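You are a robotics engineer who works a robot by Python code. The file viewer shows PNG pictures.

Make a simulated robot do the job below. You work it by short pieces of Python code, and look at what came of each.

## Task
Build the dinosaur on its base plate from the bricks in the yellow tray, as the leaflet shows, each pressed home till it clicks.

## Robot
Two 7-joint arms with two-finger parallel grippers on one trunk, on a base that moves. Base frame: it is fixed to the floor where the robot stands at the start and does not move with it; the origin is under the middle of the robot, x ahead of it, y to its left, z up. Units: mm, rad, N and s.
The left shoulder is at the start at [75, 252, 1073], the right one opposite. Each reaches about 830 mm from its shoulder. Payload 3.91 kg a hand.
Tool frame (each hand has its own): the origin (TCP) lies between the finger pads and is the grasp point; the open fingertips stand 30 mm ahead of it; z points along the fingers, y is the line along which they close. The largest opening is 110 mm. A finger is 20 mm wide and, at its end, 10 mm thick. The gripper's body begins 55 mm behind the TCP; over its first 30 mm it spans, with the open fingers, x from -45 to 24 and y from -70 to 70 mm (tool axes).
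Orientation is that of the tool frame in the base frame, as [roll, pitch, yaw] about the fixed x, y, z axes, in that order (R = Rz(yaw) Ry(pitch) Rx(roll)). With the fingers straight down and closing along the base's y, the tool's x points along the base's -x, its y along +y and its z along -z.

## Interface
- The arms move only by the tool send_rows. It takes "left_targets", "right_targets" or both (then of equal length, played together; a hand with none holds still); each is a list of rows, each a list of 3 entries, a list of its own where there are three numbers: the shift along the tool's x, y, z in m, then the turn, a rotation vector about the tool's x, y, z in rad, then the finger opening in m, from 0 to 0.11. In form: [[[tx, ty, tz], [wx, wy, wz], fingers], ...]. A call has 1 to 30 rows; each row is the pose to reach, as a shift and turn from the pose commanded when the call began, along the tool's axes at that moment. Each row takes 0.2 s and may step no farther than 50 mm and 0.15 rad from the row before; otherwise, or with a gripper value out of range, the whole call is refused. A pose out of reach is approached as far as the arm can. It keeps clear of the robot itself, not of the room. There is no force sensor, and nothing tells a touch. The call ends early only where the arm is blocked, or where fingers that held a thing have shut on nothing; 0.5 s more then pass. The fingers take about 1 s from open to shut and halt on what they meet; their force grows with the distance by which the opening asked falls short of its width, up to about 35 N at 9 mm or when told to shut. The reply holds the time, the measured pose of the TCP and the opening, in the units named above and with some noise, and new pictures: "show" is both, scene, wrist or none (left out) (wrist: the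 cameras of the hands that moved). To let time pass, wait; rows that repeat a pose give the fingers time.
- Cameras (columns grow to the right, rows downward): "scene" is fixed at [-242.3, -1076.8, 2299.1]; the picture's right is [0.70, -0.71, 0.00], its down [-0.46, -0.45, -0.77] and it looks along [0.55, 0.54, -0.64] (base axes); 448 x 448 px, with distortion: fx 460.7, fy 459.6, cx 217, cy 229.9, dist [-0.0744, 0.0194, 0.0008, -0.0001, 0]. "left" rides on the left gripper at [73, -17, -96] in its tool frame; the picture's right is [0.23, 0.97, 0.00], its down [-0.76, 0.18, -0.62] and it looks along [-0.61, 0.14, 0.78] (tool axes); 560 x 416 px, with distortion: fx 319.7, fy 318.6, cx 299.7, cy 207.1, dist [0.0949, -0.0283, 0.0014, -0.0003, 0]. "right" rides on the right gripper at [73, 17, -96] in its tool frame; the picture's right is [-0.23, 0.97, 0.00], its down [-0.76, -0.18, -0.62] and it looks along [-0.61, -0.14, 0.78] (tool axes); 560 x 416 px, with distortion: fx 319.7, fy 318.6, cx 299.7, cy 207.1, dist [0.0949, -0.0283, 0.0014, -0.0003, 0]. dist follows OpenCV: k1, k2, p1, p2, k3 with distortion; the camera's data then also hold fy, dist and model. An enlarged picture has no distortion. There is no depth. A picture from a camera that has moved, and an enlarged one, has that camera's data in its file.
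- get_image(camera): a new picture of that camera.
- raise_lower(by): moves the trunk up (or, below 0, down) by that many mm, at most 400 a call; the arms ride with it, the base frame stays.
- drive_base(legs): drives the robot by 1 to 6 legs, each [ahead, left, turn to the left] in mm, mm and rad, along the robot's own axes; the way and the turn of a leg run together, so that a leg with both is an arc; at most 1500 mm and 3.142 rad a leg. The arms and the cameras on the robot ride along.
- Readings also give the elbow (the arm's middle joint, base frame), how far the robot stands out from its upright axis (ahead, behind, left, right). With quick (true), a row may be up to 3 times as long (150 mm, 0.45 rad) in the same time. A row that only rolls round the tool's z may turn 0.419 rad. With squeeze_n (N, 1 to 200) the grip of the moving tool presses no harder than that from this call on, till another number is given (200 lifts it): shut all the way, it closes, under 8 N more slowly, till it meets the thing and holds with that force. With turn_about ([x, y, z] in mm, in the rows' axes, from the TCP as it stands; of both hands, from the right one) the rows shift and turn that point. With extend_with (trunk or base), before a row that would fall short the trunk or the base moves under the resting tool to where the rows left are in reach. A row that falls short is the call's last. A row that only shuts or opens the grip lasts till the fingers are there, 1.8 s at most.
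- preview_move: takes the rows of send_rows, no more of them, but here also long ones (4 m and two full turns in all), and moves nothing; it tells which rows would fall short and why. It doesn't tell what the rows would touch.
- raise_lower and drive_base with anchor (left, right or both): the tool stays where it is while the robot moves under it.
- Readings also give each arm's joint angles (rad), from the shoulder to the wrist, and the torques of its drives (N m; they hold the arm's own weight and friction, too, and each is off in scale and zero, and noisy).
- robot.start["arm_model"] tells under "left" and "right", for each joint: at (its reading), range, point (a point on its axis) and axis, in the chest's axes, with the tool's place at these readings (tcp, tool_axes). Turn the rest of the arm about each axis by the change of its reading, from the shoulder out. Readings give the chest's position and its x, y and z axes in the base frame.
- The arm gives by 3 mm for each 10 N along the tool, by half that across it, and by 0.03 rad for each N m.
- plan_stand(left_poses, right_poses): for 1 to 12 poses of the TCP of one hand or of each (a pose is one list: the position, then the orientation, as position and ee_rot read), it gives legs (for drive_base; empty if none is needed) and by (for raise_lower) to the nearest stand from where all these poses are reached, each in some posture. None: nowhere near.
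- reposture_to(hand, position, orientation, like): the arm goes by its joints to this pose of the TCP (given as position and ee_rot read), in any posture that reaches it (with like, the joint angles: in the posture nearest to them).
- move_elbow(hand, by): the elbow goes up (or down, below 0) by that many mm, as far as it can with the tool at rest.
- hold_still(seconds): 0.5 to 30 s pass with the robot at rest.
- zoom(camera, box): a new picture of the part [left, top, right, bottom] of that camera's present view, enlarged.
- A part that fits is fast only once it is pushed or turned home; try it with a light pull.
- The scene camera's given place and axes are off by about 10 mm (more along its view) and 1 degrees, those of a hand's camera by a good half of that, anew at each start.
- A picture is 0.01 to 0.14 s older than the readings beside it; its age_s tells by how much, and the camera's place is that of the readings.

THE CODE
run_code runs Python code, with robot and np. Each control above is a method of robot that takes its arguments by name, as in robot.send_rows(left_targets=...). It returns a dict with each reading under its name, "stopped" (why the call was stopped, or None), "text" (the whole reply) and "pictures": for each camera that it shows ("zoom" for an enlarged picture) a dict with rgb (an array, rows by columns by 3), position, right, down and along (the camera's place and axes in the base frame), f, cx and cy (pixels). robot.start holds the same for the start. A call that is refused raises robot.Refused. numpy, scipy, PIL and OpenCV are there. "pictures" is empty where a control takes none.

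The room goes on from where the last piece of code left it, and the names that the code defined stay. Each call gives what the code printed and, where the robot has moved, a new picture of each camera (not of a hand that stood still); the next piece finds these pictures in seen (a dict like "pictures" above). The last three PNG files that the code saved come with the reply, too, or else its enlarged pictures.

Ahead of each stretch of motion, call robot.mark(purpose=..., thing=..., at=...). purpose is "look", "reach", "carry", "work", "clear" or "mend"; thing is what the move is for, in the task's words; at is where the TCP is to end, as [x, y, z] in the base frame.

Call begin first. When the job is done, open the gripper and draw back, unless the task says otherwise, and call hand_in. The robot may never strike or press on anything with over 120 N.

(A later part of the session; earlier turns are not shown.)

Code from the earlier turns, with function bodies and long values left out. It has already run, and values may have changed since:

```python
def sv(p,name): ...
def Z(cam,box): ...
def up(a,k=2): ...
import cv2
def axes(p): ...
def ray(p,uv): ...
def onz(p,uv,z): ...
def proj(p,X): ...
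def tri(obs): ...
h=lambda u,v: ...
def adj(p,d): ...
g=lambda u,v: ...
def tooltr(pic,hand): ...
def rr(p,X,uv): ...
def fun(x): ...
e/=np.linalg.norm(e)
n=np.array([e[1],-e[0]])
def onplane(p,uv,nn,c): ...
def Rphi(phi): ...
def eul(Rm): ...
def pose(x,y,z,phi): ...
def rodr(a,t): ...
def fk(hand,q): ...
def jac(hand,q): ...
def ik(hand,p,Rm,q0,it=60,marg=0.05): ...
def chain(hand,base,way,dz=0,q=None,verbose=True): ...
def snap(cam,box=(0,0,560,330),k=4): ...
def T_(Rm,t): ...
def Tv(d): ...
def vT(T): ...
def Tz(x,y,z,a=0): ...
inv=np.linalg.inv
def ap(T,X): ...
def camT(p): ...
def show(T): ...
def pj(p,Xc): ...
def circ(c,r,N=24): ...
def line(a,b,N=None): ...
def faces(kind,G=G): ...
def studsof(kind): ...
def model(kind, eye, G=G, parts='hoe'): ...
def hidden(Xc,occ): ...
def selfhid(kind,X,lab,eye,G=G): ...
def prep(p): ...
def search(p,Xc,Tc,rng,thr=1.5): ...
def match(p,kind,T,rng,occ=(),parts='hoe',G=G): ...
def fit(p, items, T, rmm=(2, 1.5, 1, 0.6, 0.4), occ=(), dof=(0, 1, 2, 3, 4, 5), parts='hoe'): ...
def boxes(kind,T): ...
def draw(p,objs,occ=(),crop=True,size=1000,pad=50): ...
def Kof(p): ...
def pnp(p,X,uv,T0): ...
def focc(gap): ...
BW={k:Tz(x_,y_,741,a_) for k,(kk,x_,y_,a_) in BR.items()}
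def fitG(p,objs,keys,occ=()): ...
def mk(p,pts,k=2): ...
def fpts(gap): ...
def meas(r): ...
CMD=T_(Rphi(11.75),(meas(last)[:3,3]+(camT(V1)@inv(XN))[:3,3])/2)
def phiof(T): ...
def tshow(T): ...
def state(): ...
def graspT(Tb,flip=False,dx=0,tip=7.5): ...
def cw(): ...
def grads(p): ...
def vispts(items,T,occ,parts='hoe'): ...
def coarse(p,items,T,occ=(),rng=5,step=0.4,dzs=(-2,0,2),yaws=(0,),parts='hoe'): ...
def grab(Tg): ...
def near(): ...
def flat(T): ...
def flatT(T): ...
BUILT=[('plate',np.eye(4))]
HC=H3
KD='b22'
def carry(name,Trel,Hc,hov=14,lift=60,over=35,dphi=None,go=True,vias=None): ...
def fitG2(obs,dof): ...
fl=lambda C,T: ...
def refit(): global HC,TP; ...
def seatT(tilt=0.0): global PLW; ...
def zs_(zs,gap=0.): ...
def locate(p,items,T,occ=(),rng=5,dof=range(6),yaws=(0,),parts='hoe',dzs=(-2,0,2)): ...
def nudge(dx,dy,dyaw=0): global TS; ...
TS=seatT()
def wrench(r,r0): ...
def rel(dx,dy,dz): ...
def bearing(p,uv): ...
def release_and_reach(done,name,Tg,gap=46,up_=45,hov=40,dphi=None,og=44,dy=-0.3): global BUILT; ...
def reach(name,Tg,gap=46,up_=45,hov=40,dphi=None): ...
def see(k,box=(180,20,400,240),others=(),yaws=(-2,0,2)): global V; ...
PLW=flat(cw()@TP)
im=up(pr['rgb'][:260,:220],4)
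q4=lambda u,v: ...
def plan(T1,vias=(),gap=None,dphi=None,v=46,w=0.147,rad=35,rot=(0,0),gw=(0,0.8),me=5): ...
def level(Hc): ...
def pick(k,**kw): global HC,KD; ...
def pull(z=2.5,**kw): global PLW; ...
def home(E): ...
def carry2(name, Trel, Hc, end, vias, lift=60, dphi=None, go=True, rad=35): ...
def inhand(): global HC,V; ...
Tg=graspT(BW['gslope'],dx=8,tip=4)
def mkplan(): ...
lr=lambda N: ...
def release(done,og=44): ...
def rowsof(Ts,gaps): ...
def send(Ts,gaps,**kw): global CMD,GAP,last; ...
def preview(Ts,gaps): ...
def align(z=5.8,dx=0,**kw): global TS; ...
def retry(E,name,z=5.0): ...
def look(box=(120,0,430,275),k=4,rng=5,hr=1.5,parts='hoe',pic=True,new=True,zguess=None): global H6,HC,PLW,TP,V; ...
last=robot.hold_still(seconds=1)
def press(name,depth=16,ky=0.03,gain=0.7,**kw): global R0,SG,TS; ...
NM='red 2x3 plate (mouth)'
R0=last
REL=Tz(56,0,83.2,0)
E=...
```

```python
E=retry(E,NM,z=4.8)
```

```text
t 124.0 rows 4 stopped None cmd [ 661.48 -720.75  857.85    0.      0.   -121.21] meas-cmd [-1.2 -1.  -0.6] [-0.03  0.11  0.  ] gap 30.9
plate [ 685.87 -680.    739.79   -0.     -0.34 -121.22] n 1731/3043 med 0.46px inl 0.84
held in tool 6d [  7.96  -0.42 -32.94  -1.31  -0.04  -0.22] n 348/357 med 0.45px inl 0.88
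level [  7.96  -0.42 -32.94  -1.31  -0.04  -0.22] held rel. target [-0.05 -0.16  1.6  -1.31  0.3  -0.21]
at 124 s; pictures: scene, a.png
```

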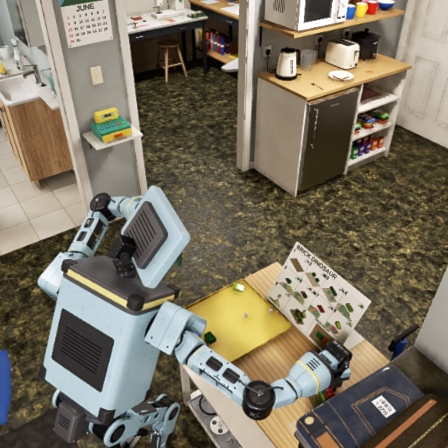

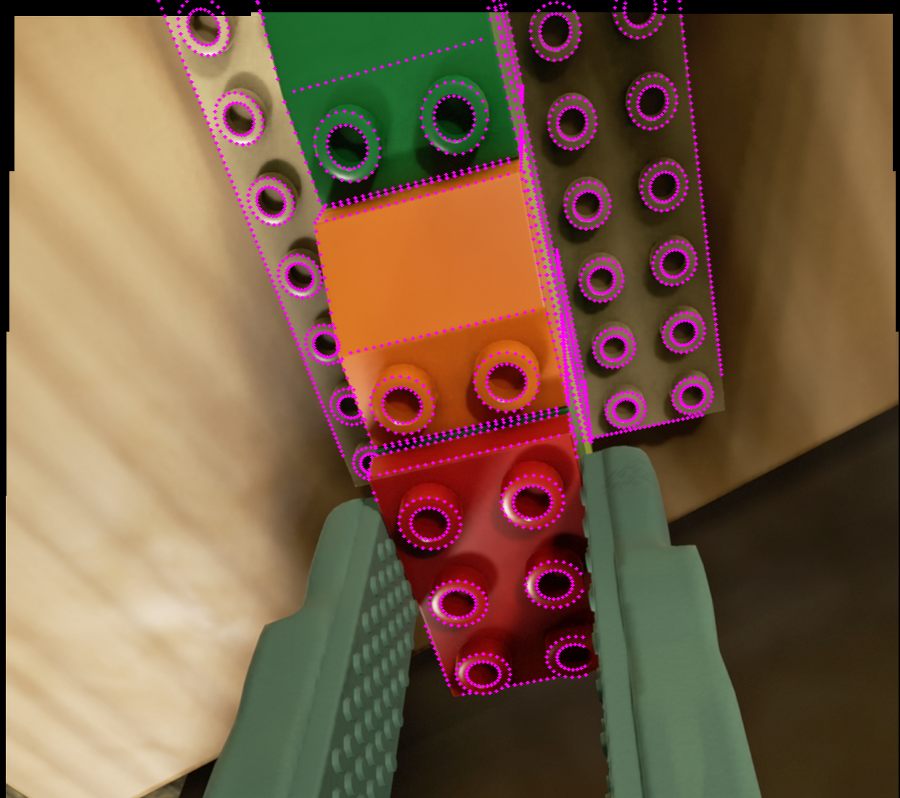

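```python
def repress(name,zz=(1,-3,-7.5,-12,-16),ky=0.03):
    robot.mark(purpose='work',thing=name,at=TS[:3,3].tolist());Ts=[];R0=last
    for z in zz:
        T=rel(0,0,z);T[:3,3]+=np.array([0.85,-0.53,0])*ky*max(0,3-z);Ts.append(T)
    send(Ts,[0.]*len(zz));print('F',wrench(last,R0));return look(zguess=1,rng=3)
E=repress(NM)
if home(E):E=pull()
```

```text
t 125.3 rows 5 stopped None cmd [ 661.97 -721.05  837.05    0.      0.   -121.21] meas-cmd [ 0.  -0.2 15.1] [-0.55 -0.06 -0.05] gap 30.9
F [ 7.17 -1.06 31.21  0.16  0.06  0.09]
plate [ 685.76 -679.62  721.04   -0.65   -0.1  -121.22] n 1707/3013 med 0.51px inl 0.85
held in tool 6d [  7.52  -0.28 -32.43  -1.15   0.24  -0.22] n 337/355 med 0.45px inl 0.81
level [  7.61  -0.13 -32.49  -0.     0.     0.01] held rel. target [-0.48  0.05  0.23  0.65  0.1   0.02]
t 126.1 rows 3 stopped None cmd [ 661.65 -720.85  855.55    0.      0.   -121.21] meas-cmd [-2.3 -0.6  1.5] [-0.03  0.11  0.12] gap 30.9
plate [ 685.82 -679.72  739.29   -0.3    -0.21 -121.22] n 1724/3005 med 0.48px inl 0.86
held in tool 6d [  7.92  -0.4  -32.88  -1.27  -0.02  -0.23] n 345/357 med 0.46px inl 0.86
level [  7.83  -0.15 -32.75  -0.     0.     0.17] held rel. target [-0.16  0.05  0.11  0.3   0.21  0.18]
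plate lifted by 3.16
at 126 s; pictures: scene, a.png
```

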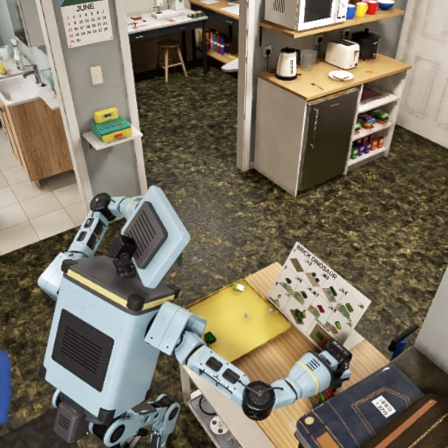

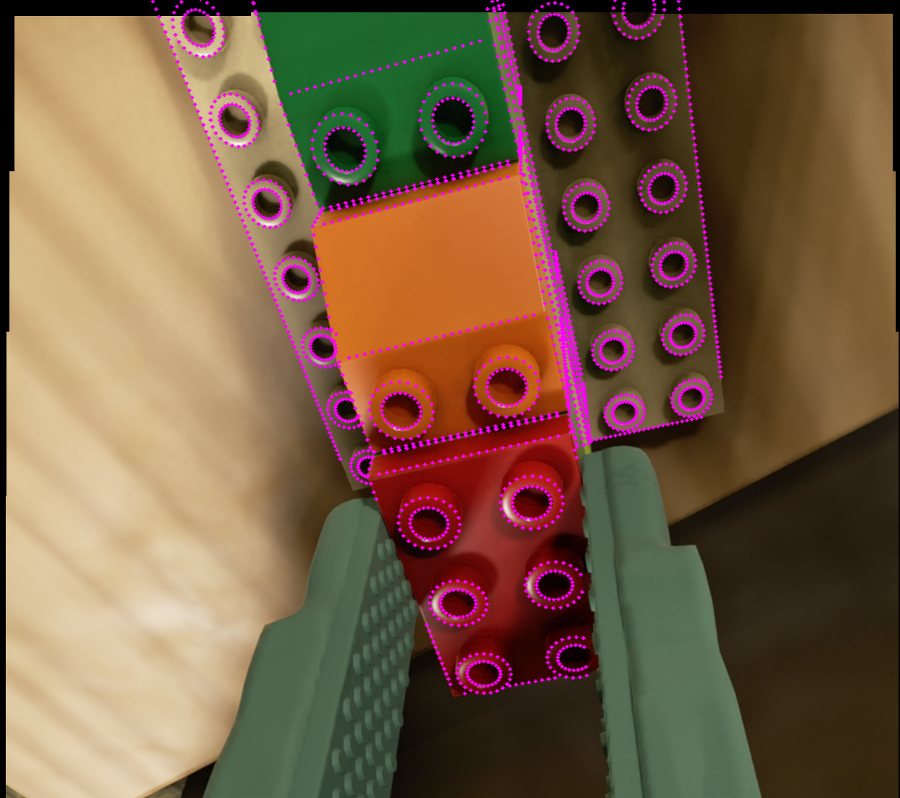

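```python
release(NM);NM='lime slope brick (head)';BW['lslope'][:2,3]+=[0.3,1]
reach(NM,graspT(BW['lslope'],flip=True,dx=1,tip=6),gap=40,up_=15);see('lslope',box=(180,0,460,250))
Tg=graspT(BW['lslope'],flip=True,dx=1,tip=6)
im=V['rgb'].copy()
for z_,col in ((33,(255,0,0)),(25,(0,0,255))):
  for s in (1,-1):
    u=pj(V,ap(inv(cw())@Tg,[(10,s*20,z_),(10,s*31,z_),(-10,s*31,z_),(-10,s*20,z_)]));cv2.polylines(im,[u.astype(np.int32)],True,col,1)
sv(im,'b.png')
```

```text
t 126.8 rows 2 stopped None cmd [ 661.65 -720.85  852.35    0.      0.   -121.21] meas-cmd [-0.6 -0.1  1.8] [-0.03  0.11  0.12] gap 43.6
right hand would fall short: row 15, 16, 17, 18, 19 (row 15: joint 2 at its end (1 is at the shoulder); short by 17.0 mm and 0.017 rad; another posture of the arm reaches the last pose; with extend_with the robot looks for a place from which the rows are in reach)
code19:21: RuntimeWarning: Mean of empty slice.
  c=Xc.mean(0);off=c/np.linalg.norm(c)*dz
numpy/_core/_methods.py:136: RuntimeWarning: invalid value encountered in divide
  ret = um.true_divide(
code19:25: RuntimeWarning: Mean of empty slice.
  gm=np.linalg.norm(gx[iy,ix]*t[None,:,1,None]-gy[iy,ix]*t[None,:,0,None],axis=2);sc=(gm/(gm+4)).mean(1);i=sc.argmax()
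Traceback (most recent call last):
  File "code67", line 3, in <module>
    reach(NM,graspT(BW['lslope'],flip=True,dx=1,tip=6),gap=40,up_=15);see('lslope',box=(180,0,460,250))
                                                                      ~~~^^^^^^^^^^^^^^^^^^^^^^^^^^^^^^
  File "code32", line 22, in see
    T=locate(V,BK[kk],inv(cw())@flat(BW[kk]),focc(GAP),rng=6,dof=(0,1,2) if rd else (0,1,2,5),yaws=(0,) if rd else yaws,dzs=(-3,0,3));print(kk,show(cw()@T),'was',show(BW[kk]),fit.info);BW[kk]=cw()@T;fs.append((BK[kk],T))
  File "code26", line 3, in locate
    T=coarse(p,items,T,occ,rng,yaws=yaws,parts=parts,dzs=dzs);return fit(p,items,T,(1,0.7,0.5,0.4,0.3,0.3),occ,dof,parts)
                                                                     ~~~^^^^^^^^^^^^^^^^^^^^^^^^^^^^^^^^^^^^^^^^^^^^^^^^^
  File "code15", line 89, in fit
    sc=p['f']/T[2,3];rng=max(2.5,rm*sc);Xs=[];qs=[];ns=[];nv=0
              ~^^^^^
TypeError: 'NoneType' object is not subscriptable
at 127 s; pictures: scene, right, 908_zoom.png, 909_zoom.png, 910_zoom.png
```

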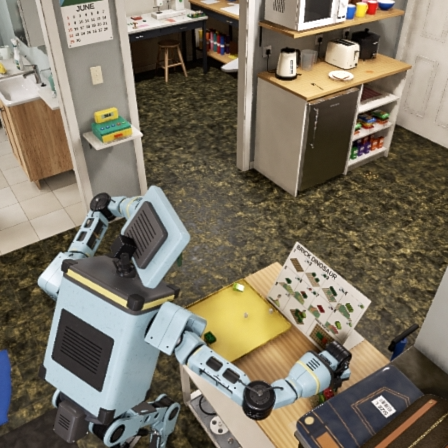

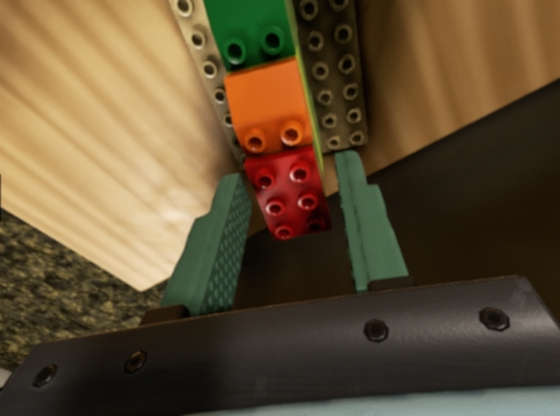

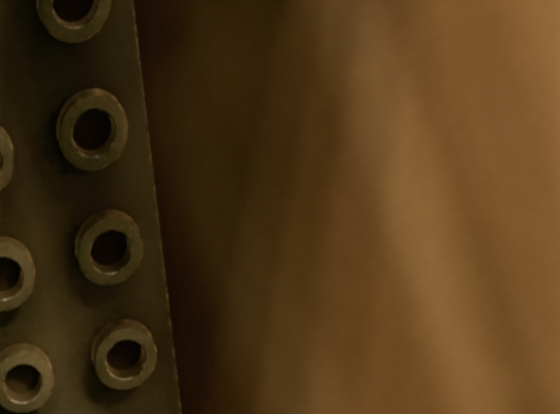

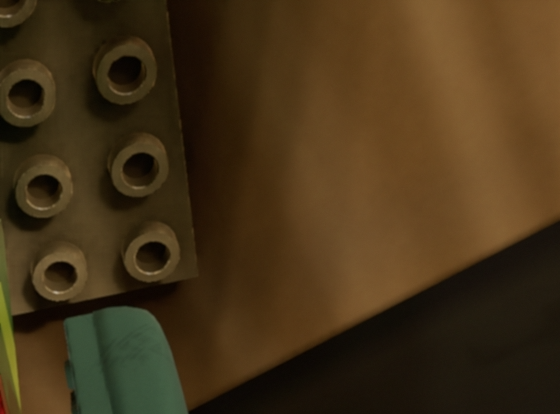

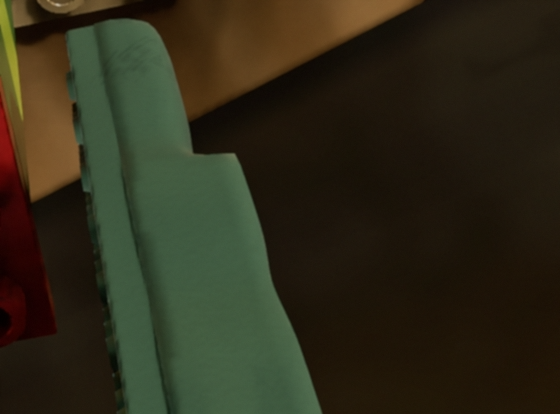

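```python
def audit(idx,box=(120,0,430,275),new=True,rng=4,oc2=(),dof=range(6)):
    global V,TP
    if new:V=snap('right',box,4)
    oc=focc(last['right_finger_gap'])+list(oc2);TP=locate(V,BUILT,inv(cw())@PLW,oc,rng=rng,dzs=np.arange(-4.5,4.6,1.5));print('plate',show(cw()@TP),fit.info)
    for i in idx:
        k,Tr=BUILT[i];ob=oc+[bx for j,(k2,T2) in enumerate(BUILT) if j!=i for bx in boxes(k2,TP@T2)]
        T=fit(V,k,TP@Tr,(0.7,0.5,0.4,0.3),ob,dof=[d for d in dof if not(k=='rnd' and d==5)]);print(i,k,show(inv(TP@Tr)@T),fit.info)
    sv(draw(V,[(k_,TP@T) for k_,T in BUILT],oc,crop=False,size=900),'a.png')
audit([0,6,7,9]);sv(up(Z('right',[225,110,355,245])),'b.png')
def ikat(r,dturn,T,q):
    bx,by,_=r['robot x, y, heading'];Bt=Tz(bx,by,0)@Tz(0,0,0,dturn)@Tz(-bx,-by,0);C=Bt@T_(np.array(r['chest axes']).T,r['chest position']);Tl=inv(C)@T
    q,er,pts=ik('right',Tl[:3,3],Tl[:3,:3],q,it=200,marg=0.01);el=ap(C,pts[3]);return q,round(er,1),np.r_[el[:2]@n,el[:2]@e,el[2]].round(0)
Tg=graspT(BW['lslope'],flip=True,dx=1,tip=6)
for dt in (0,10,13,16):
    print(dt,*ikat(last,dt,Tg,[-0.85,2.45,1.1,1.5,1.7,-1.2,1.9]));print('  head',*ikat(last,dt,Tz(0,0,20)@CMD,last['right_joint angles']))
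```

```text
plate [ 684.25 -679.91  735.25   -0.07   -0.34 -121.16] n 2287/3575 med 0.50px inl 0.82
0 plate [-0.02  0.02  0.11 -0.17  0.17 -0.06] n 965/2007 med 0.42px inl 0.85
6 s23 [ 2.22 -0.71 -1.47 -1.78 -5.34 -0.05] n 154/253 med 0.56px inl 0.81
7 s22 [ 0.06 -0.05  0.05 -0.05 -0.24  0.47] n 278/278 med 0.52px inl 0.87
9 p23 [-0.1  -0.13  0.06 -0.95  0.2  -0.17] n 446/460 med 0.43px inl 0.87
0 [-1.14  2.56  1.44  1.41  1.49 -1.28  2.12] 136.6 [ 713. -269. 1042.]
  head [-0.39  1.35  1.08  1.38  1.42 -1.68  1.94] 0.0 [ 486. -553. 1034.]
10 [-0.94  2.54  1.1   1.33  1.75 -1.17  2.1 ] 0.0 [ 748. -187. 1082.]
  head [-0.38  1.08  1.34  1.4   1.22 -1.84  1.82] 0.0 [ 498. -518.  989.]
13 [-0.92  2.44  1.08  1.4   1.73 -1.16  2.13] 0.0 [ 757. -190. 1085.]
  head [-0.42  1.02  1.42  1.39  1.19 -1.86  1.78] 0.0 [ 501. -507.  984.]
16 [-0.9   2.35  1.06  1.47  1.71 -1.15  2.16] 0.0 [ 765. -191. 1088.]
  head [-0.45  0.96  1.49  1.38  1.16 -1.88  1.74] 0.0 [ 505. -495.  980.]
at 127 s; pictures: a.png, b.png
```

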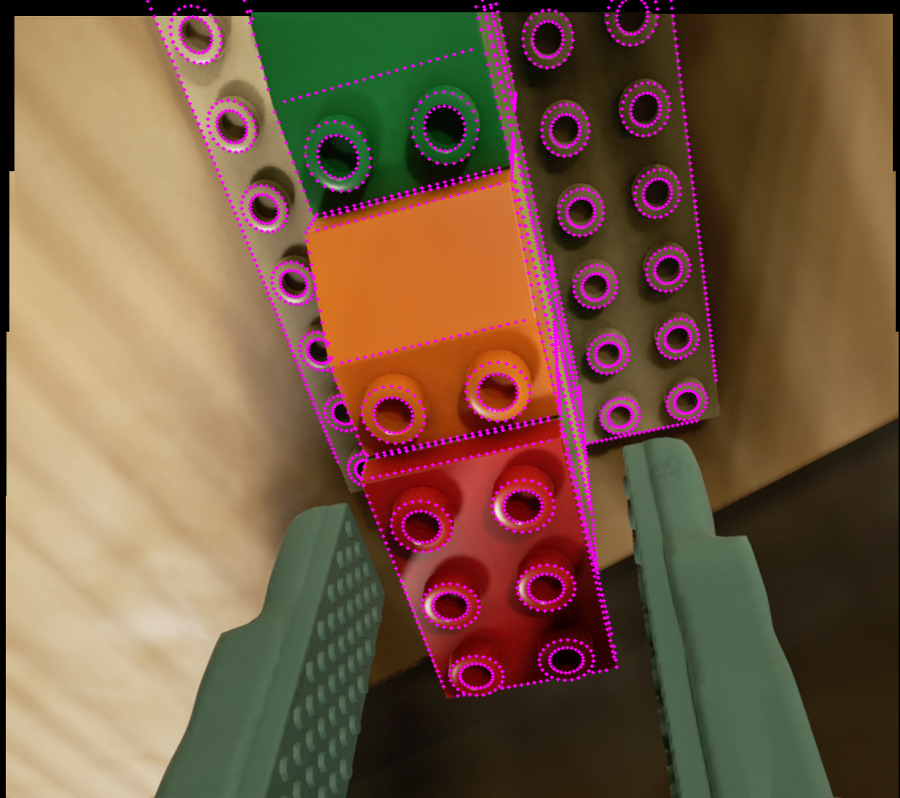

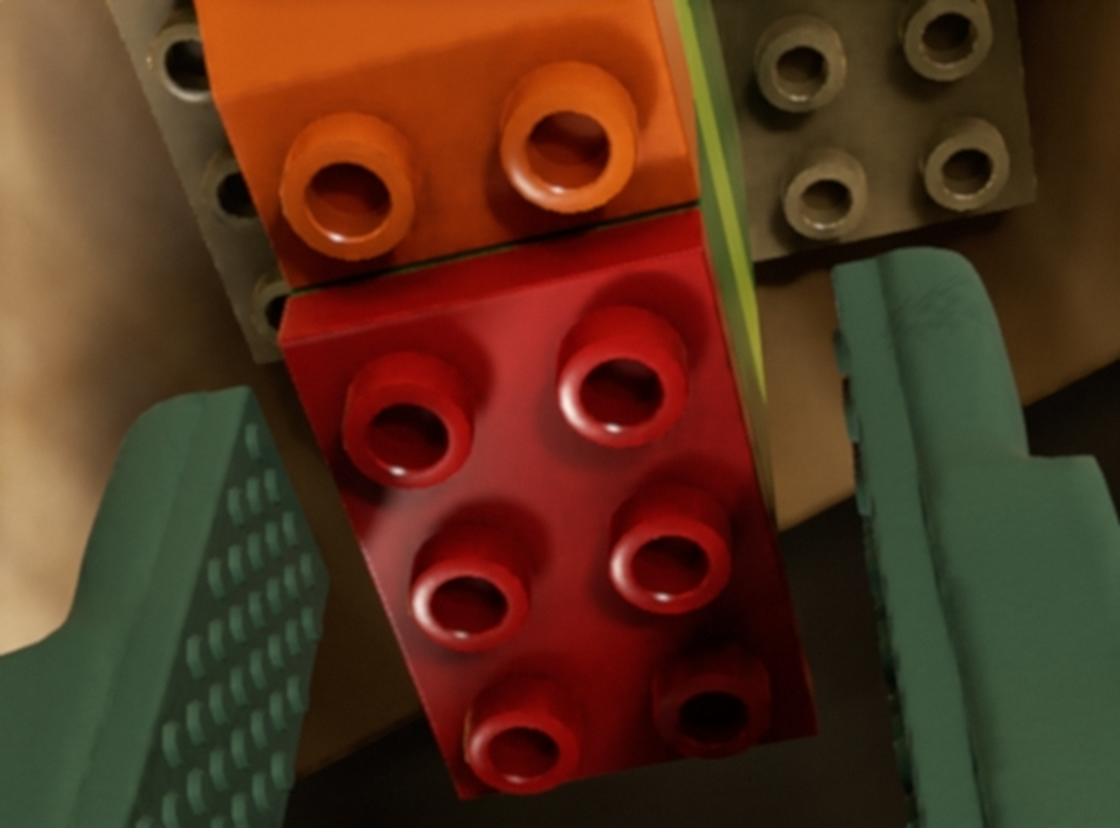

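```python
PLW=flat(cw()@TP);PLW[2,3]=735.7
send(*plan(Tz(0,8,42)@CMD,v=25,gap=40));r0=last;M0=meas(last);c0=camT(robot.get_image(camera='right')['pictures']['right'])
bx,by,hd0=last['robot x, y, heading'];Bt=lambda a:Tz(bx,by,0)@Tz(0,0,0,a)@Tz(-bx,-by,0)
robot.mark(purpose='reach',thing=NM,at=(Bt(12)@CMD)[:3,3].tolist())
last=robot.drive_base(legs=[[0.,0.,float(np.radians(12))]]);print(last['stopped'],last['robot x, y, heading'],hd0)
c1=camT(robot.get_image(camera='right')['pictures']['right'])
A=meas(last)@inv(M0)@CMD;B_=c1@inv(c0)@CMD;print(tshow(A),tshow(B_),tshow(meas(last)))
CMD=T_(Rphi((phiof(A)+phiof(B_))/2),np.r_[(A[:2,3]+B_[:2,3])/2,CMD[2,3]])
Th=Tz(0,0,40)@Tg;pl_=plan(Th,[Th[:3,3]+[-5,-15,35]],gap=40);t=preview(pl_[0]+[Tg],pl_[1]+[40]);print([np.r_[T[:2,3]@n,T[2,3],phiof(T)].round(0).tolist() for T in pl_[0]])
```

```text
t 127.9 rows 3 stopped None cmd [ 661.65 -712.85  894.35    0.      0.   -121.21] meas-cmd [ 0.2 -0.6 -0.3] [-0.03  0.11  0.12] gap 39.7
None [200.1, -78.1, 0.412] 0.202
[ 782.24 -604.61  895.35   -0.07   -0.11 -109.29] [ 781.97 -603.69  894.64    0.04   -0.08 -109.34] [ 782.6  -605.1   895.1    -0.03    0.   -109.41]
every row is in reach
[[887.0, 894.0, -107.0], [885.0, 891.0, -104.0], [883.0, 887.0, -101.0], [881.0, 884.0, -98.0], [879.0, 880.0, -94.0], [877.0, 877.0, -91.0], [875.0, 873.0, -88.0], [873.0, 869.0, -85.0], [871.0, 866.0, -81.0], [869.0, 862.0, -78.0], [867.0, 858.0, -75.0], [865.0, 855.0, -72.0], [864.0, 844.0, -68.0], [865.0, 827.0, -65.0], [865.0, 818.0, -62.0], [865.0, 817.0, -60.0]]
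at 129 s; pictures: scene, right, left
```

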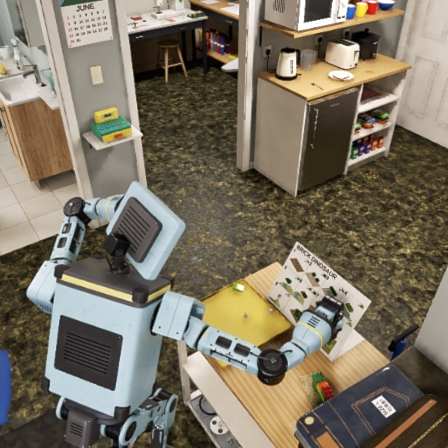

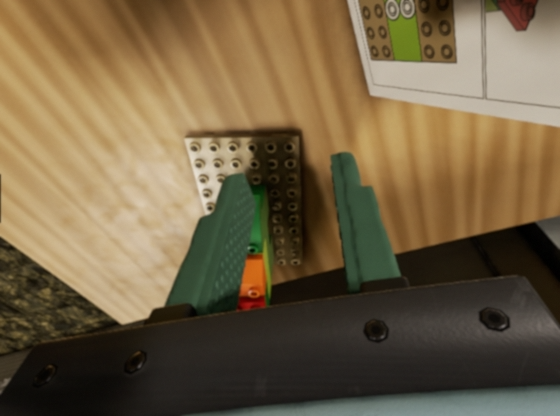

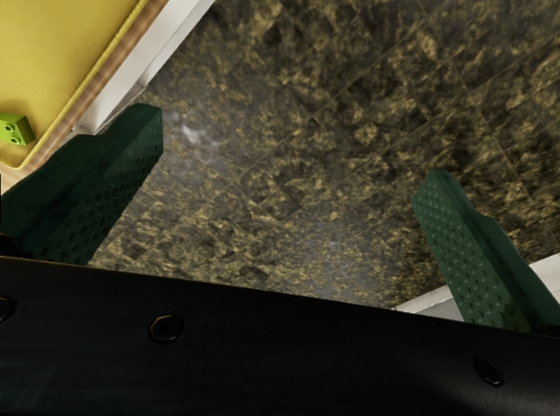

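```python
robot.mark(purpose='reach',thing=NM,at=Tg[:3,3].tolist());send(*pl_);state();see('lslope',box=(180,0,460,250))
def foot(Tg,gap):
    im=V['rgb'].copy()
    for z_,col in ((33,(255,0,0)),(27,(0,0,255))):
      for s in (1,-1):
        u=pj(V,ap(inv(cw())@Tg,[(10,s*gap/2,z_),(10,s*(gap/2+11),z_),(-10,s*(gap/2+11),z_),(-10,s*gap/2,z_)]));cv2.polylines(im,[u.astype(np.int32)],True,col,1)
    sv(im,'b.png')
foot(graspT(BW['lslope'],flip=True,dx=1,tip=5),40)
```

```text
t 132.9 rows 16 stopped None cmd [862.66 -99.92 816.71   0.     0.   -59.86] meas-cmd [ 2.2 -0.2  1.2] [ 0.09 -0.11 -0.18] gap 39.7
q [-0.84, 2.475, 1.065, 1.391, 1.792, -1.216, 2.103] elbow uvz [ 752. -192. 1111.] chest [254.7, -54.8, 1084.2] tau [21.56, 1.33, 6.7, -2.47, -0.06, 0.03, 0.16]
lslope [ 859.1  -103.38  740.37    0.      0.    119.99] was [ 863.16 -100.79  740.71    0.      0.    120.14] n 295/319 med 0.53px inl 0.87
at 133 s; pictures: scene, right, a.png, b.png
```

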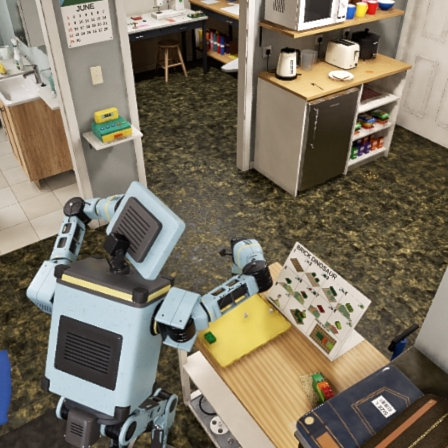

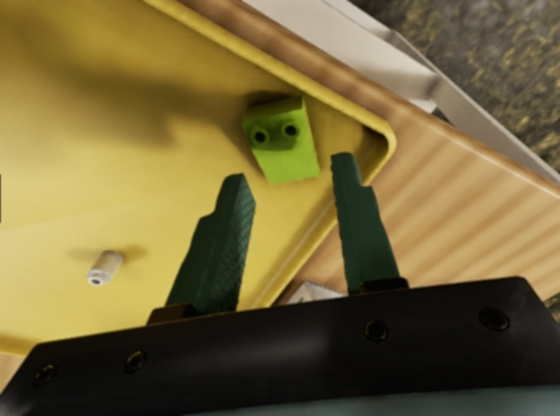

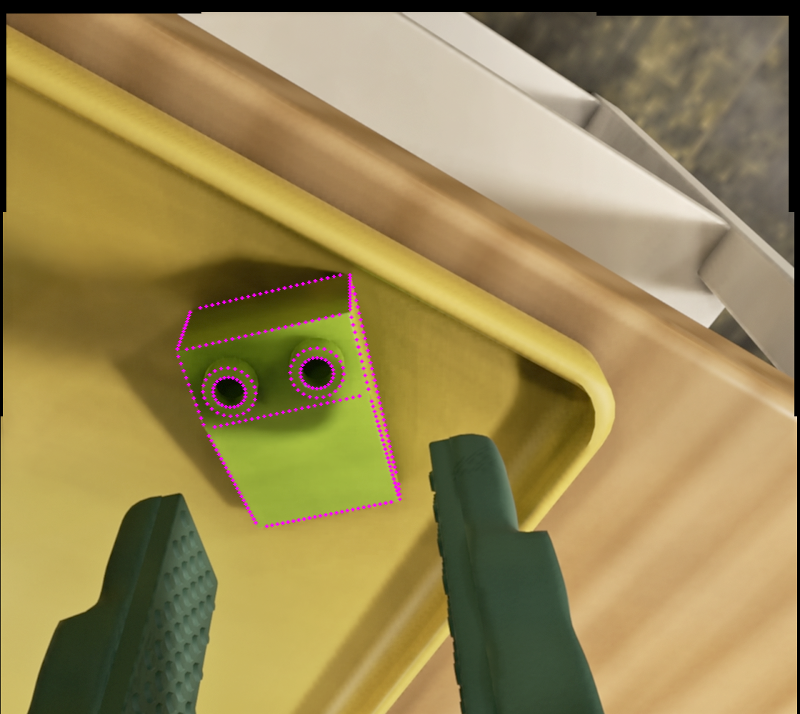

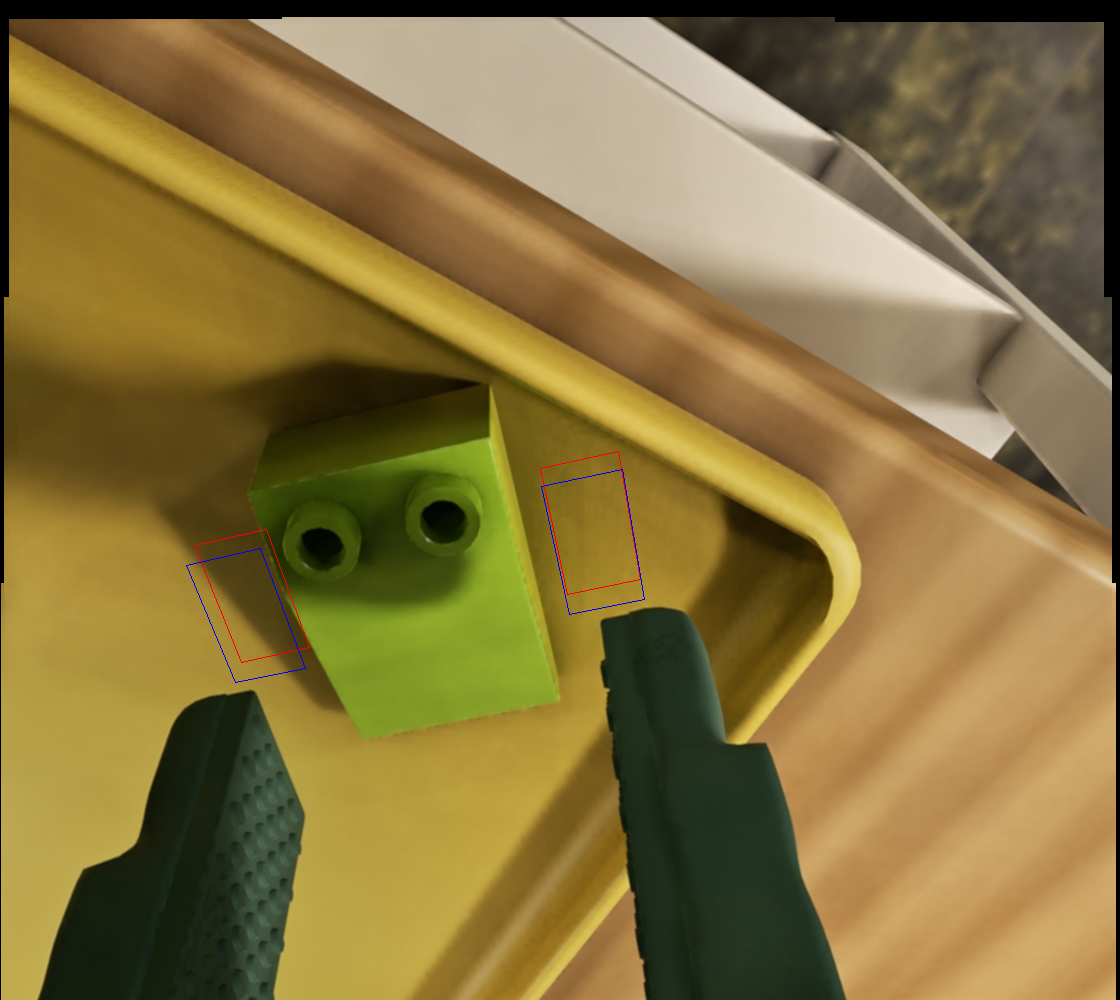

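```python
pick('lslope',flip=True,dx=0,tip=5);REL=Tz(56,0,89.6,180);inhand()
carry2(NM,REL,HC,[0,0,9],[[0,0,34]],lift=95);E=look(hr=2,rng=6)
```

```text
t 134.4 rows 5 stopped None cmd [ 859.1  -103.38  775.37    0.      0.    -60.01] meas-cmd [1.5 0.2 1.9] [0.03 0.   0.13] gap 30.7
in hand [ -0.47  -0.27 -35.09   0.     0.   179.74] n 229/247 med 0.52px inl 0.83
every row is in reach
[[-190.0, -44.0, 27.0, -104], [-145.0, -34.0, 29.0, -107], [-101.0, -23.0, 30.0, -111], [-57.0, -13.0, 32.0, -115], [-20.0, -5.0, 32.0, -119], [-1.0, -0.0, 21.0, -121], [0.0, 0.0, 11.0, -121], [0.0, 0.0, 9.0, -121]] 20
t 139.3 rows 20 stopped None cmd [ 655.26 -728.37  869.39    0.      0.   -120.9 ] meas-cmd [ 0.8  1.6 -0.8] [-0.03  0.4  -0.09] gap 30.7
q [-0.579, 1.04, 1.428, 1.384, 1.314, -1.761, 1.796] elbow uvz [ 489. -519. 1006.] chest [254.8, -54.8, 1083.5] tau [-0.41, 8.99, 7.16, 1.53, 0.07, 0.05, 0.18]
plate [ 682.76 -682.39  736.99    0.03   -0.5  -121.39] n 1771/3200 med 0.47px inl 0.83
held in tool 6d [ -0.17  -0.34 -35.2   -0.04   0.44 179.85] n 233/247 med 0.34px inl 0.81
level [ -0.15  -0.46 -35.51   0.     0.   179.65] held rel. target [ 1.73 -0.08  6.83  0.03 -0.5   0.14]
at 139 s; pictures: scene, right, a.png
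```

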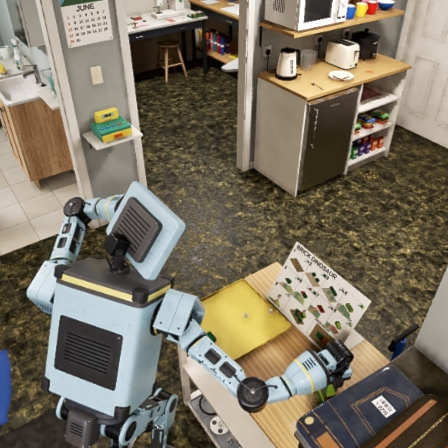

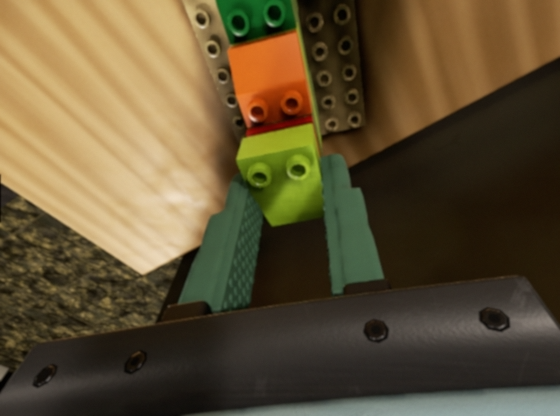

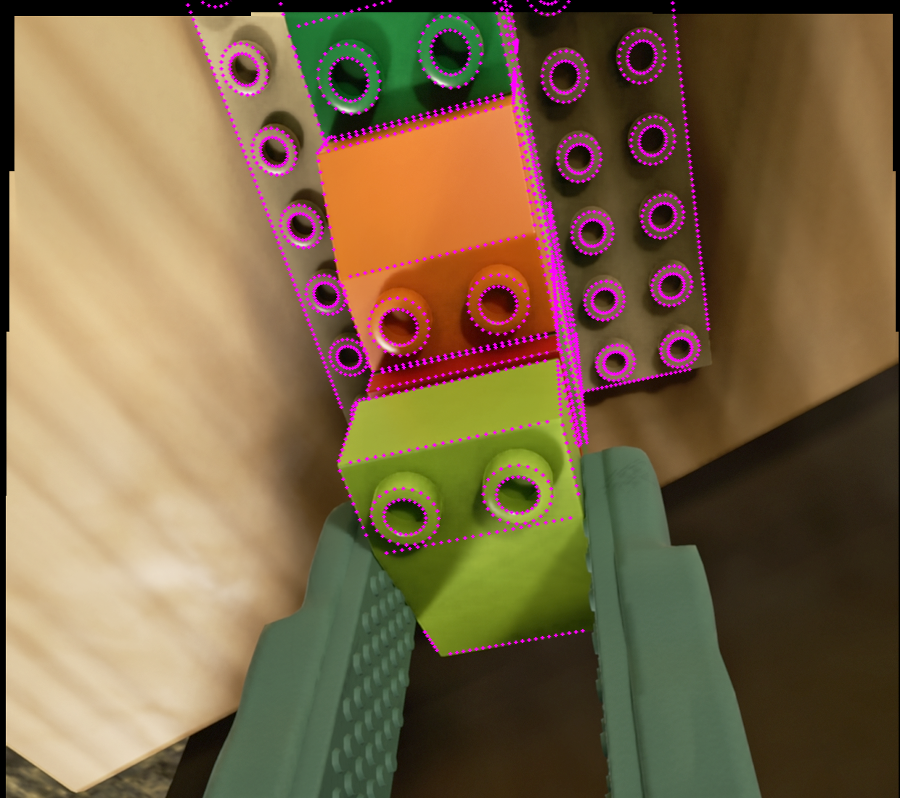

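```python
E=align(z=5.5)
```

```text
t 140.0 rows 2 stopped None cmd [ 654.27 -729.86  868.07    0.      0.   -121.04] meas-cmd [0.9 2.1 1.1] [-0.03  0.4  -0.34] gap 30.7
plate [ 682.11 -682.21  736.16   -0.02   -0.55 -121.57] n 1761/3190 med 0.46px inl 0.85
held in tool 6d [ -0.19  -0.33 -35.18  -0.04   0.41 179.83] n 232/247 med 0.41px inl 0.81
level [ -0.17  -0.43 -35.44   0.     0.   179.67] held rel. target [ 0.08 -0.76  6.34 -0.02 -0.55  0.2 ]
at 140 s; pictures: scene, a.png
```

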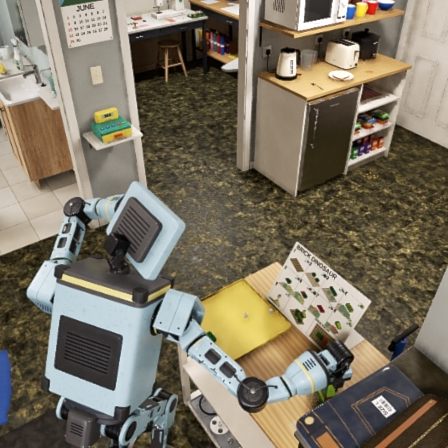

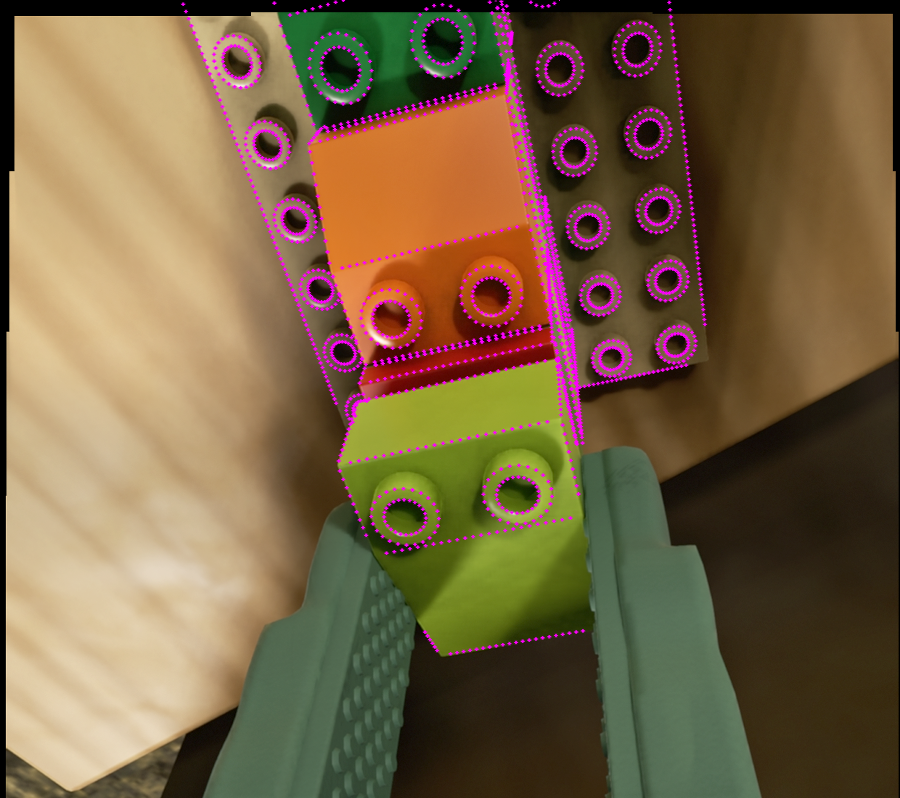

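```python
def press(name,depth=16,ky=0.03,gain=0.7,bias=(0.25,0),**kw):
    global TS,R0,SG
    R0=last;TS=seatT();E=inv(TP@REL)@HC;nudge(E[0,3]*(1-gain),E[1,3]*(1-gain));TS[:3,3]+=PLW[:3,:2]@bias;robot.mark(purpose='work',thing=name,at=TS[:3,3].tolist())
    SG=np.sign((PLW@REL)[:3,1]@[-0.85,0.53,0]);z0=E[2,3]
    zz=[min(z0,max(5.2,z0-1.5)),4.3,2,-2]+list(np.linspace(-2,-depth,int(np.ceil((depth-2)/4.7))+1)[1:])
    Ts=[]
    for z in zz:
        T=rel(0,0,z);T[:3,3]+=np.array([0.85,-0.53,0])*ky*max(0,3-z);Ts.append(T)
    send(Ts,[0.]*len(zz));print('F',wrench(last,R0));return look(zguess=2,rng=3,**kw)
E=press(NM,depth=19)
if home(E):E=pull()
```

```text
t 142.0 rows 8 stopped None cmd [ 654.18 -730.24  842.73    0.      0.   -121.24] meas-cmd [ 0.4  2.8 18.5] [-0.55  0.12 -0.26] gap 30.8
F [-7.66  1.51 40.9   0.04  0.12  0.1 ]
plate [ 681.31 -681.58  718.64   -0.51   -0.24 -121.48] n 1717/3140 med 0.47px inl 0.85
held in tool 6d [  0.67  -0.76 -34.69   0.37   0.59 179.87] n 153/246 med 0.78px inl 0.71
level [   0.44   -0.62  -34.34    0.      0.   -179.99] held rel. target [-0.49 -0.88 -0.07 -0.51 -0.24  0.25]
at 142 s; pictures: scene, right, a.png
```

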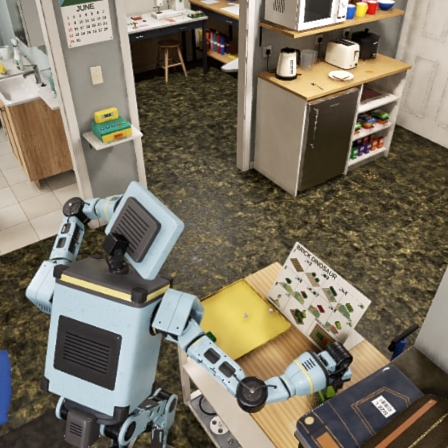

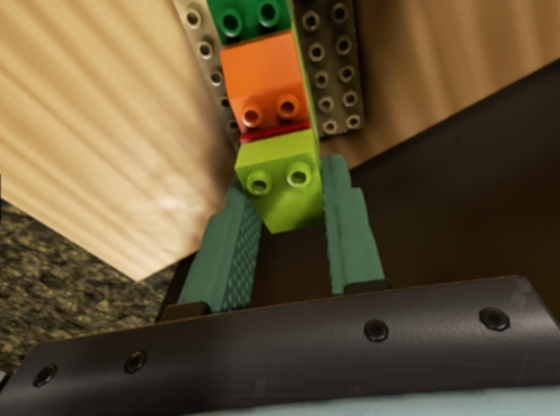

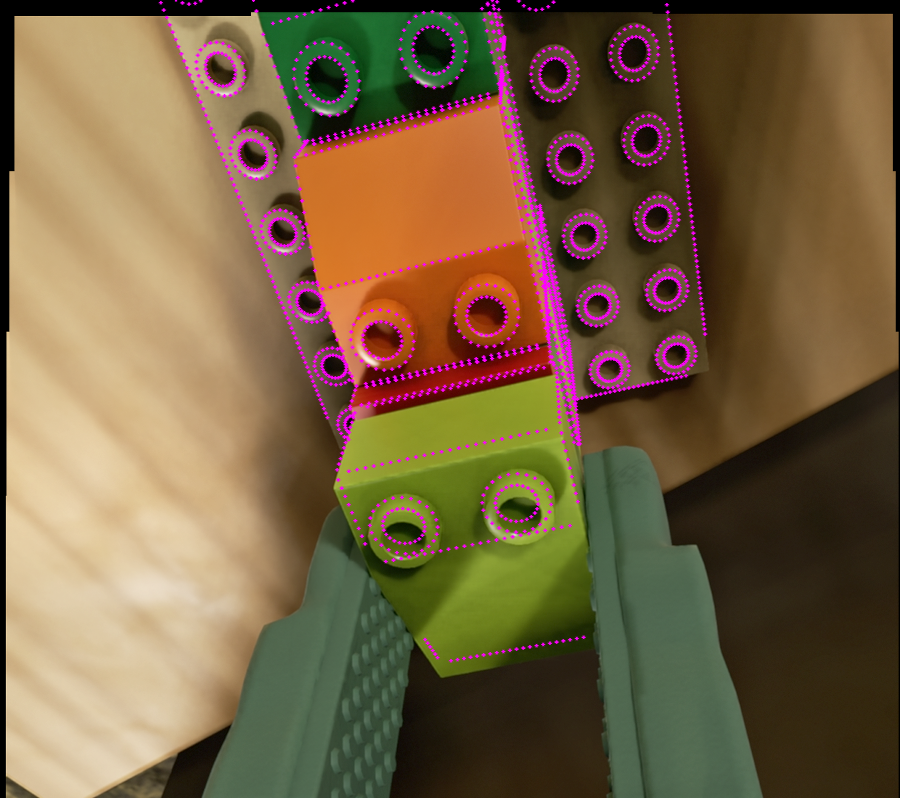

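```python
HC=HC@Tz(0,0,3);E=look(new=False,zguess=3.5,rng=3,hr=3)
```

```text
plate [ 681.31 -681.58  718.64   -0.51   -0.24 -121.49] n 1728/3165 med 0.46px inl 0.85
held in tool 6d [   0.4    -0.53  -30.69    0.99    0.34 -179.79] n 233/246 med 0.37px inl 0.80
level [   0.3    -0.03  -30.73    0.      0.   -179.24] held rel. target [-0.36 -1.43  3.55 -0.51 -0.23  1.  ]
at 142 s; pictures: a.png
```

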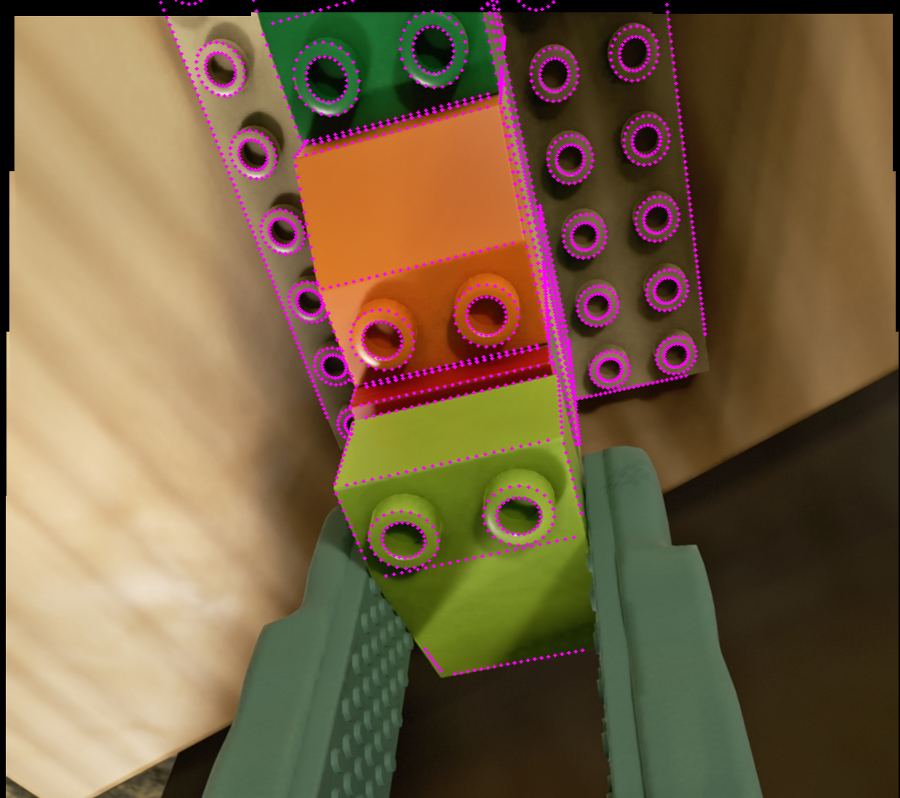

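```python
E=inv(TP@REL)@H6;print(show(E));TS[2,3]-=4.6
E=retry(E,NM,z=4.5);print(show(inv(TP@REL)@H6))
```

```text
[-0.46 -0.94  3.59  0.48  0.11  0.45]
t 143.2 rows 4 stopped None cmd [ 653.18 -729.19  861.63    0.      0.   -121.47] meas-cmd [1.2 1.4 1.5] [ 0.03  0.29 -0.19] gap 30.7
plate [ 682.14 -681.43  735.98    0.     -0.48 -121.55] n 1751/3171 med 0.43px inl 0.86
held in tool 6d [   0.38   -0.46  -30.67    1.03    0.31 -179.83] n 225/245 med 0.40px inl 0.81
level [   0.28    0.09  -30.67    0.      0.   -179.22] held rel. target [-0.93 -0.4   4.91 -0.   -0.48  0.86]
[-1.03  0.14  4.91  1.03 -0.17  0.25]
at 143 s; pictures: scene, a.png
```

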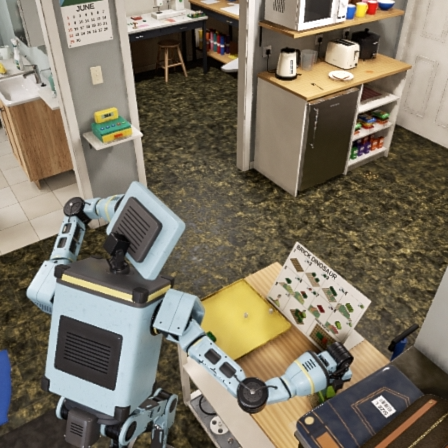

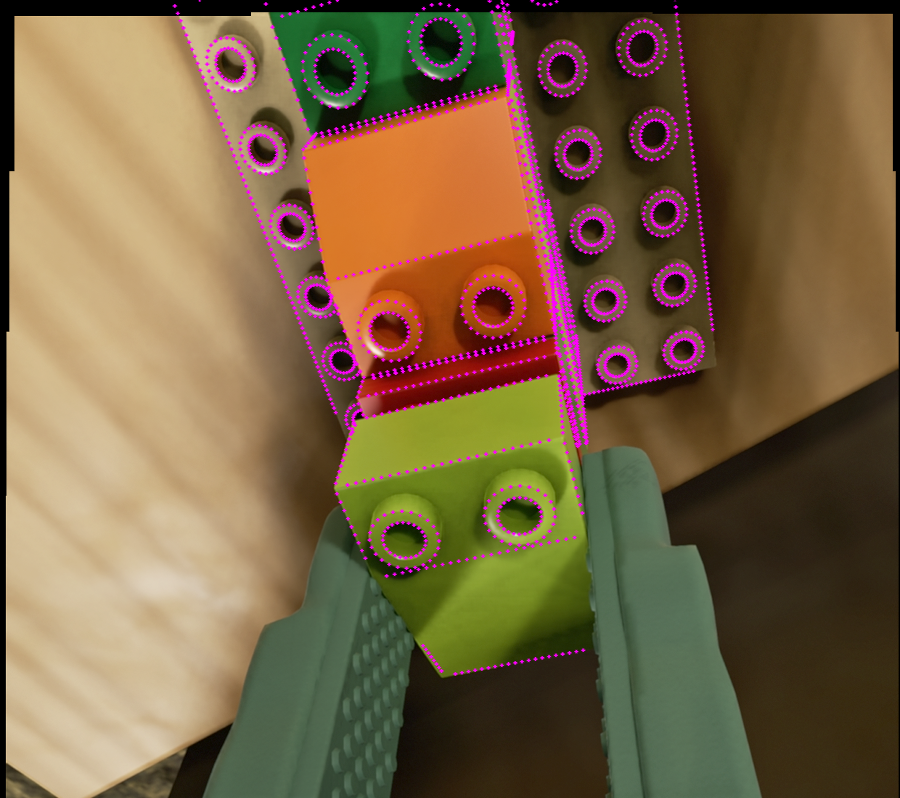

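```python
HC=H6;E=inv(TP@REL)@HC;TS=seatT();nudge(E[0,3]*0.25,E[1,3]*0.25);R0=last
send([rel(0,0,4.7),rel(0,0,3.8),rel(0,0,1.5)],[0.]*3);print(wrench(last,R0));E=look(zguess=3,rng=3);print(show(inv(TP@REL)@H6))
```

```text
t 144.1 rows 3 stopped None cmd [ 653.65 -728.62  858.21    0.      0.   -121.71] meas-cmd [ 1.9 -1.   3.1] [-0.03  0.34 -0.1 ] gap 30.7
[ 0.37  0.21  4.21  0.03 -0.03 -0.02]
plate [ 681.95 -681.58  734.41   -0.03   -0.5  -121.35] n 1742/3152 med 0.44px inl 0.84
held in tool 6d [   0.37   -0.44  -30.64    0.97    0.34 -179.84] n 228/245 med 0.43px inl 0.85
level [   0.36    0.03  -30.83    0.      0.   -179.27] held rel. target [-0.06 -0.29  2.89 -0.03 -0.5   0.37]
[-0.07  0.18  3.07  0.94 -0.16 -0.21]
at 144 s; pictures: scene, a.png
```

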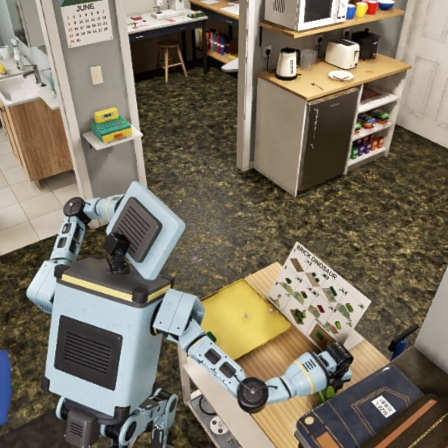

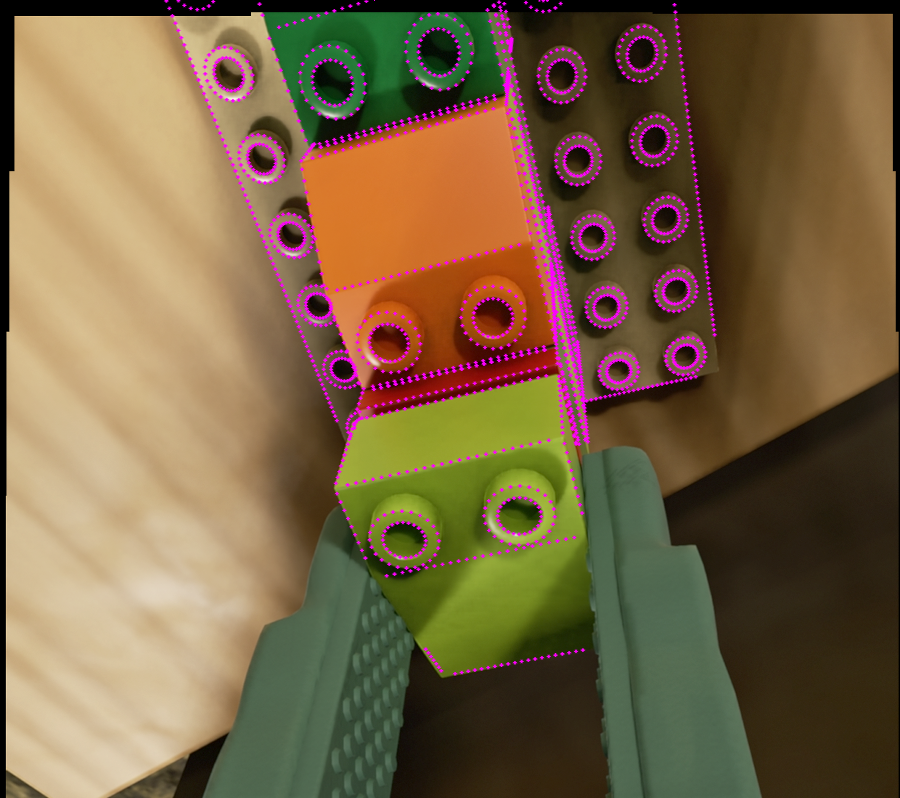

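```python
E=repress(NM,zz=(-2,-6,-10,-14));print(show(inv(TP@REL)@H6));sv(up(Z('right',[215,100,355,245])),'b.png')
```

```text
t 145.1 rows 4 stopped None cmd [ 654.09 -728.89  842.71    0.      0.   -121.71] meas-cmd [ 1.3  1.4 15.8] [-0.38  0.06 -0.15] gap 30.7
F [-5.93  2.54 32.8  -0.27  0.27 -0.05]
plate [ 682.16 -681.24  720.54   -0.37   -0.23 -121.35] n 1737/3161 med 0.45px inl 0.84
held in tool 6d [   0.37   -0.43  -30.62    0.95    0.36 -179.84] n 232/245 med 0.44px inl 0.84
level [   0.3     0.07  -30.72    0.      0.   -179.22] held rel. target [ 0.02 -0.3   1.63 -0.37 -0.23  0.42]
[-0.04  0.2   1.73  0.59  0.12 -0.2 ]
at 145 s; pictures: scene, a.png, b.png
```

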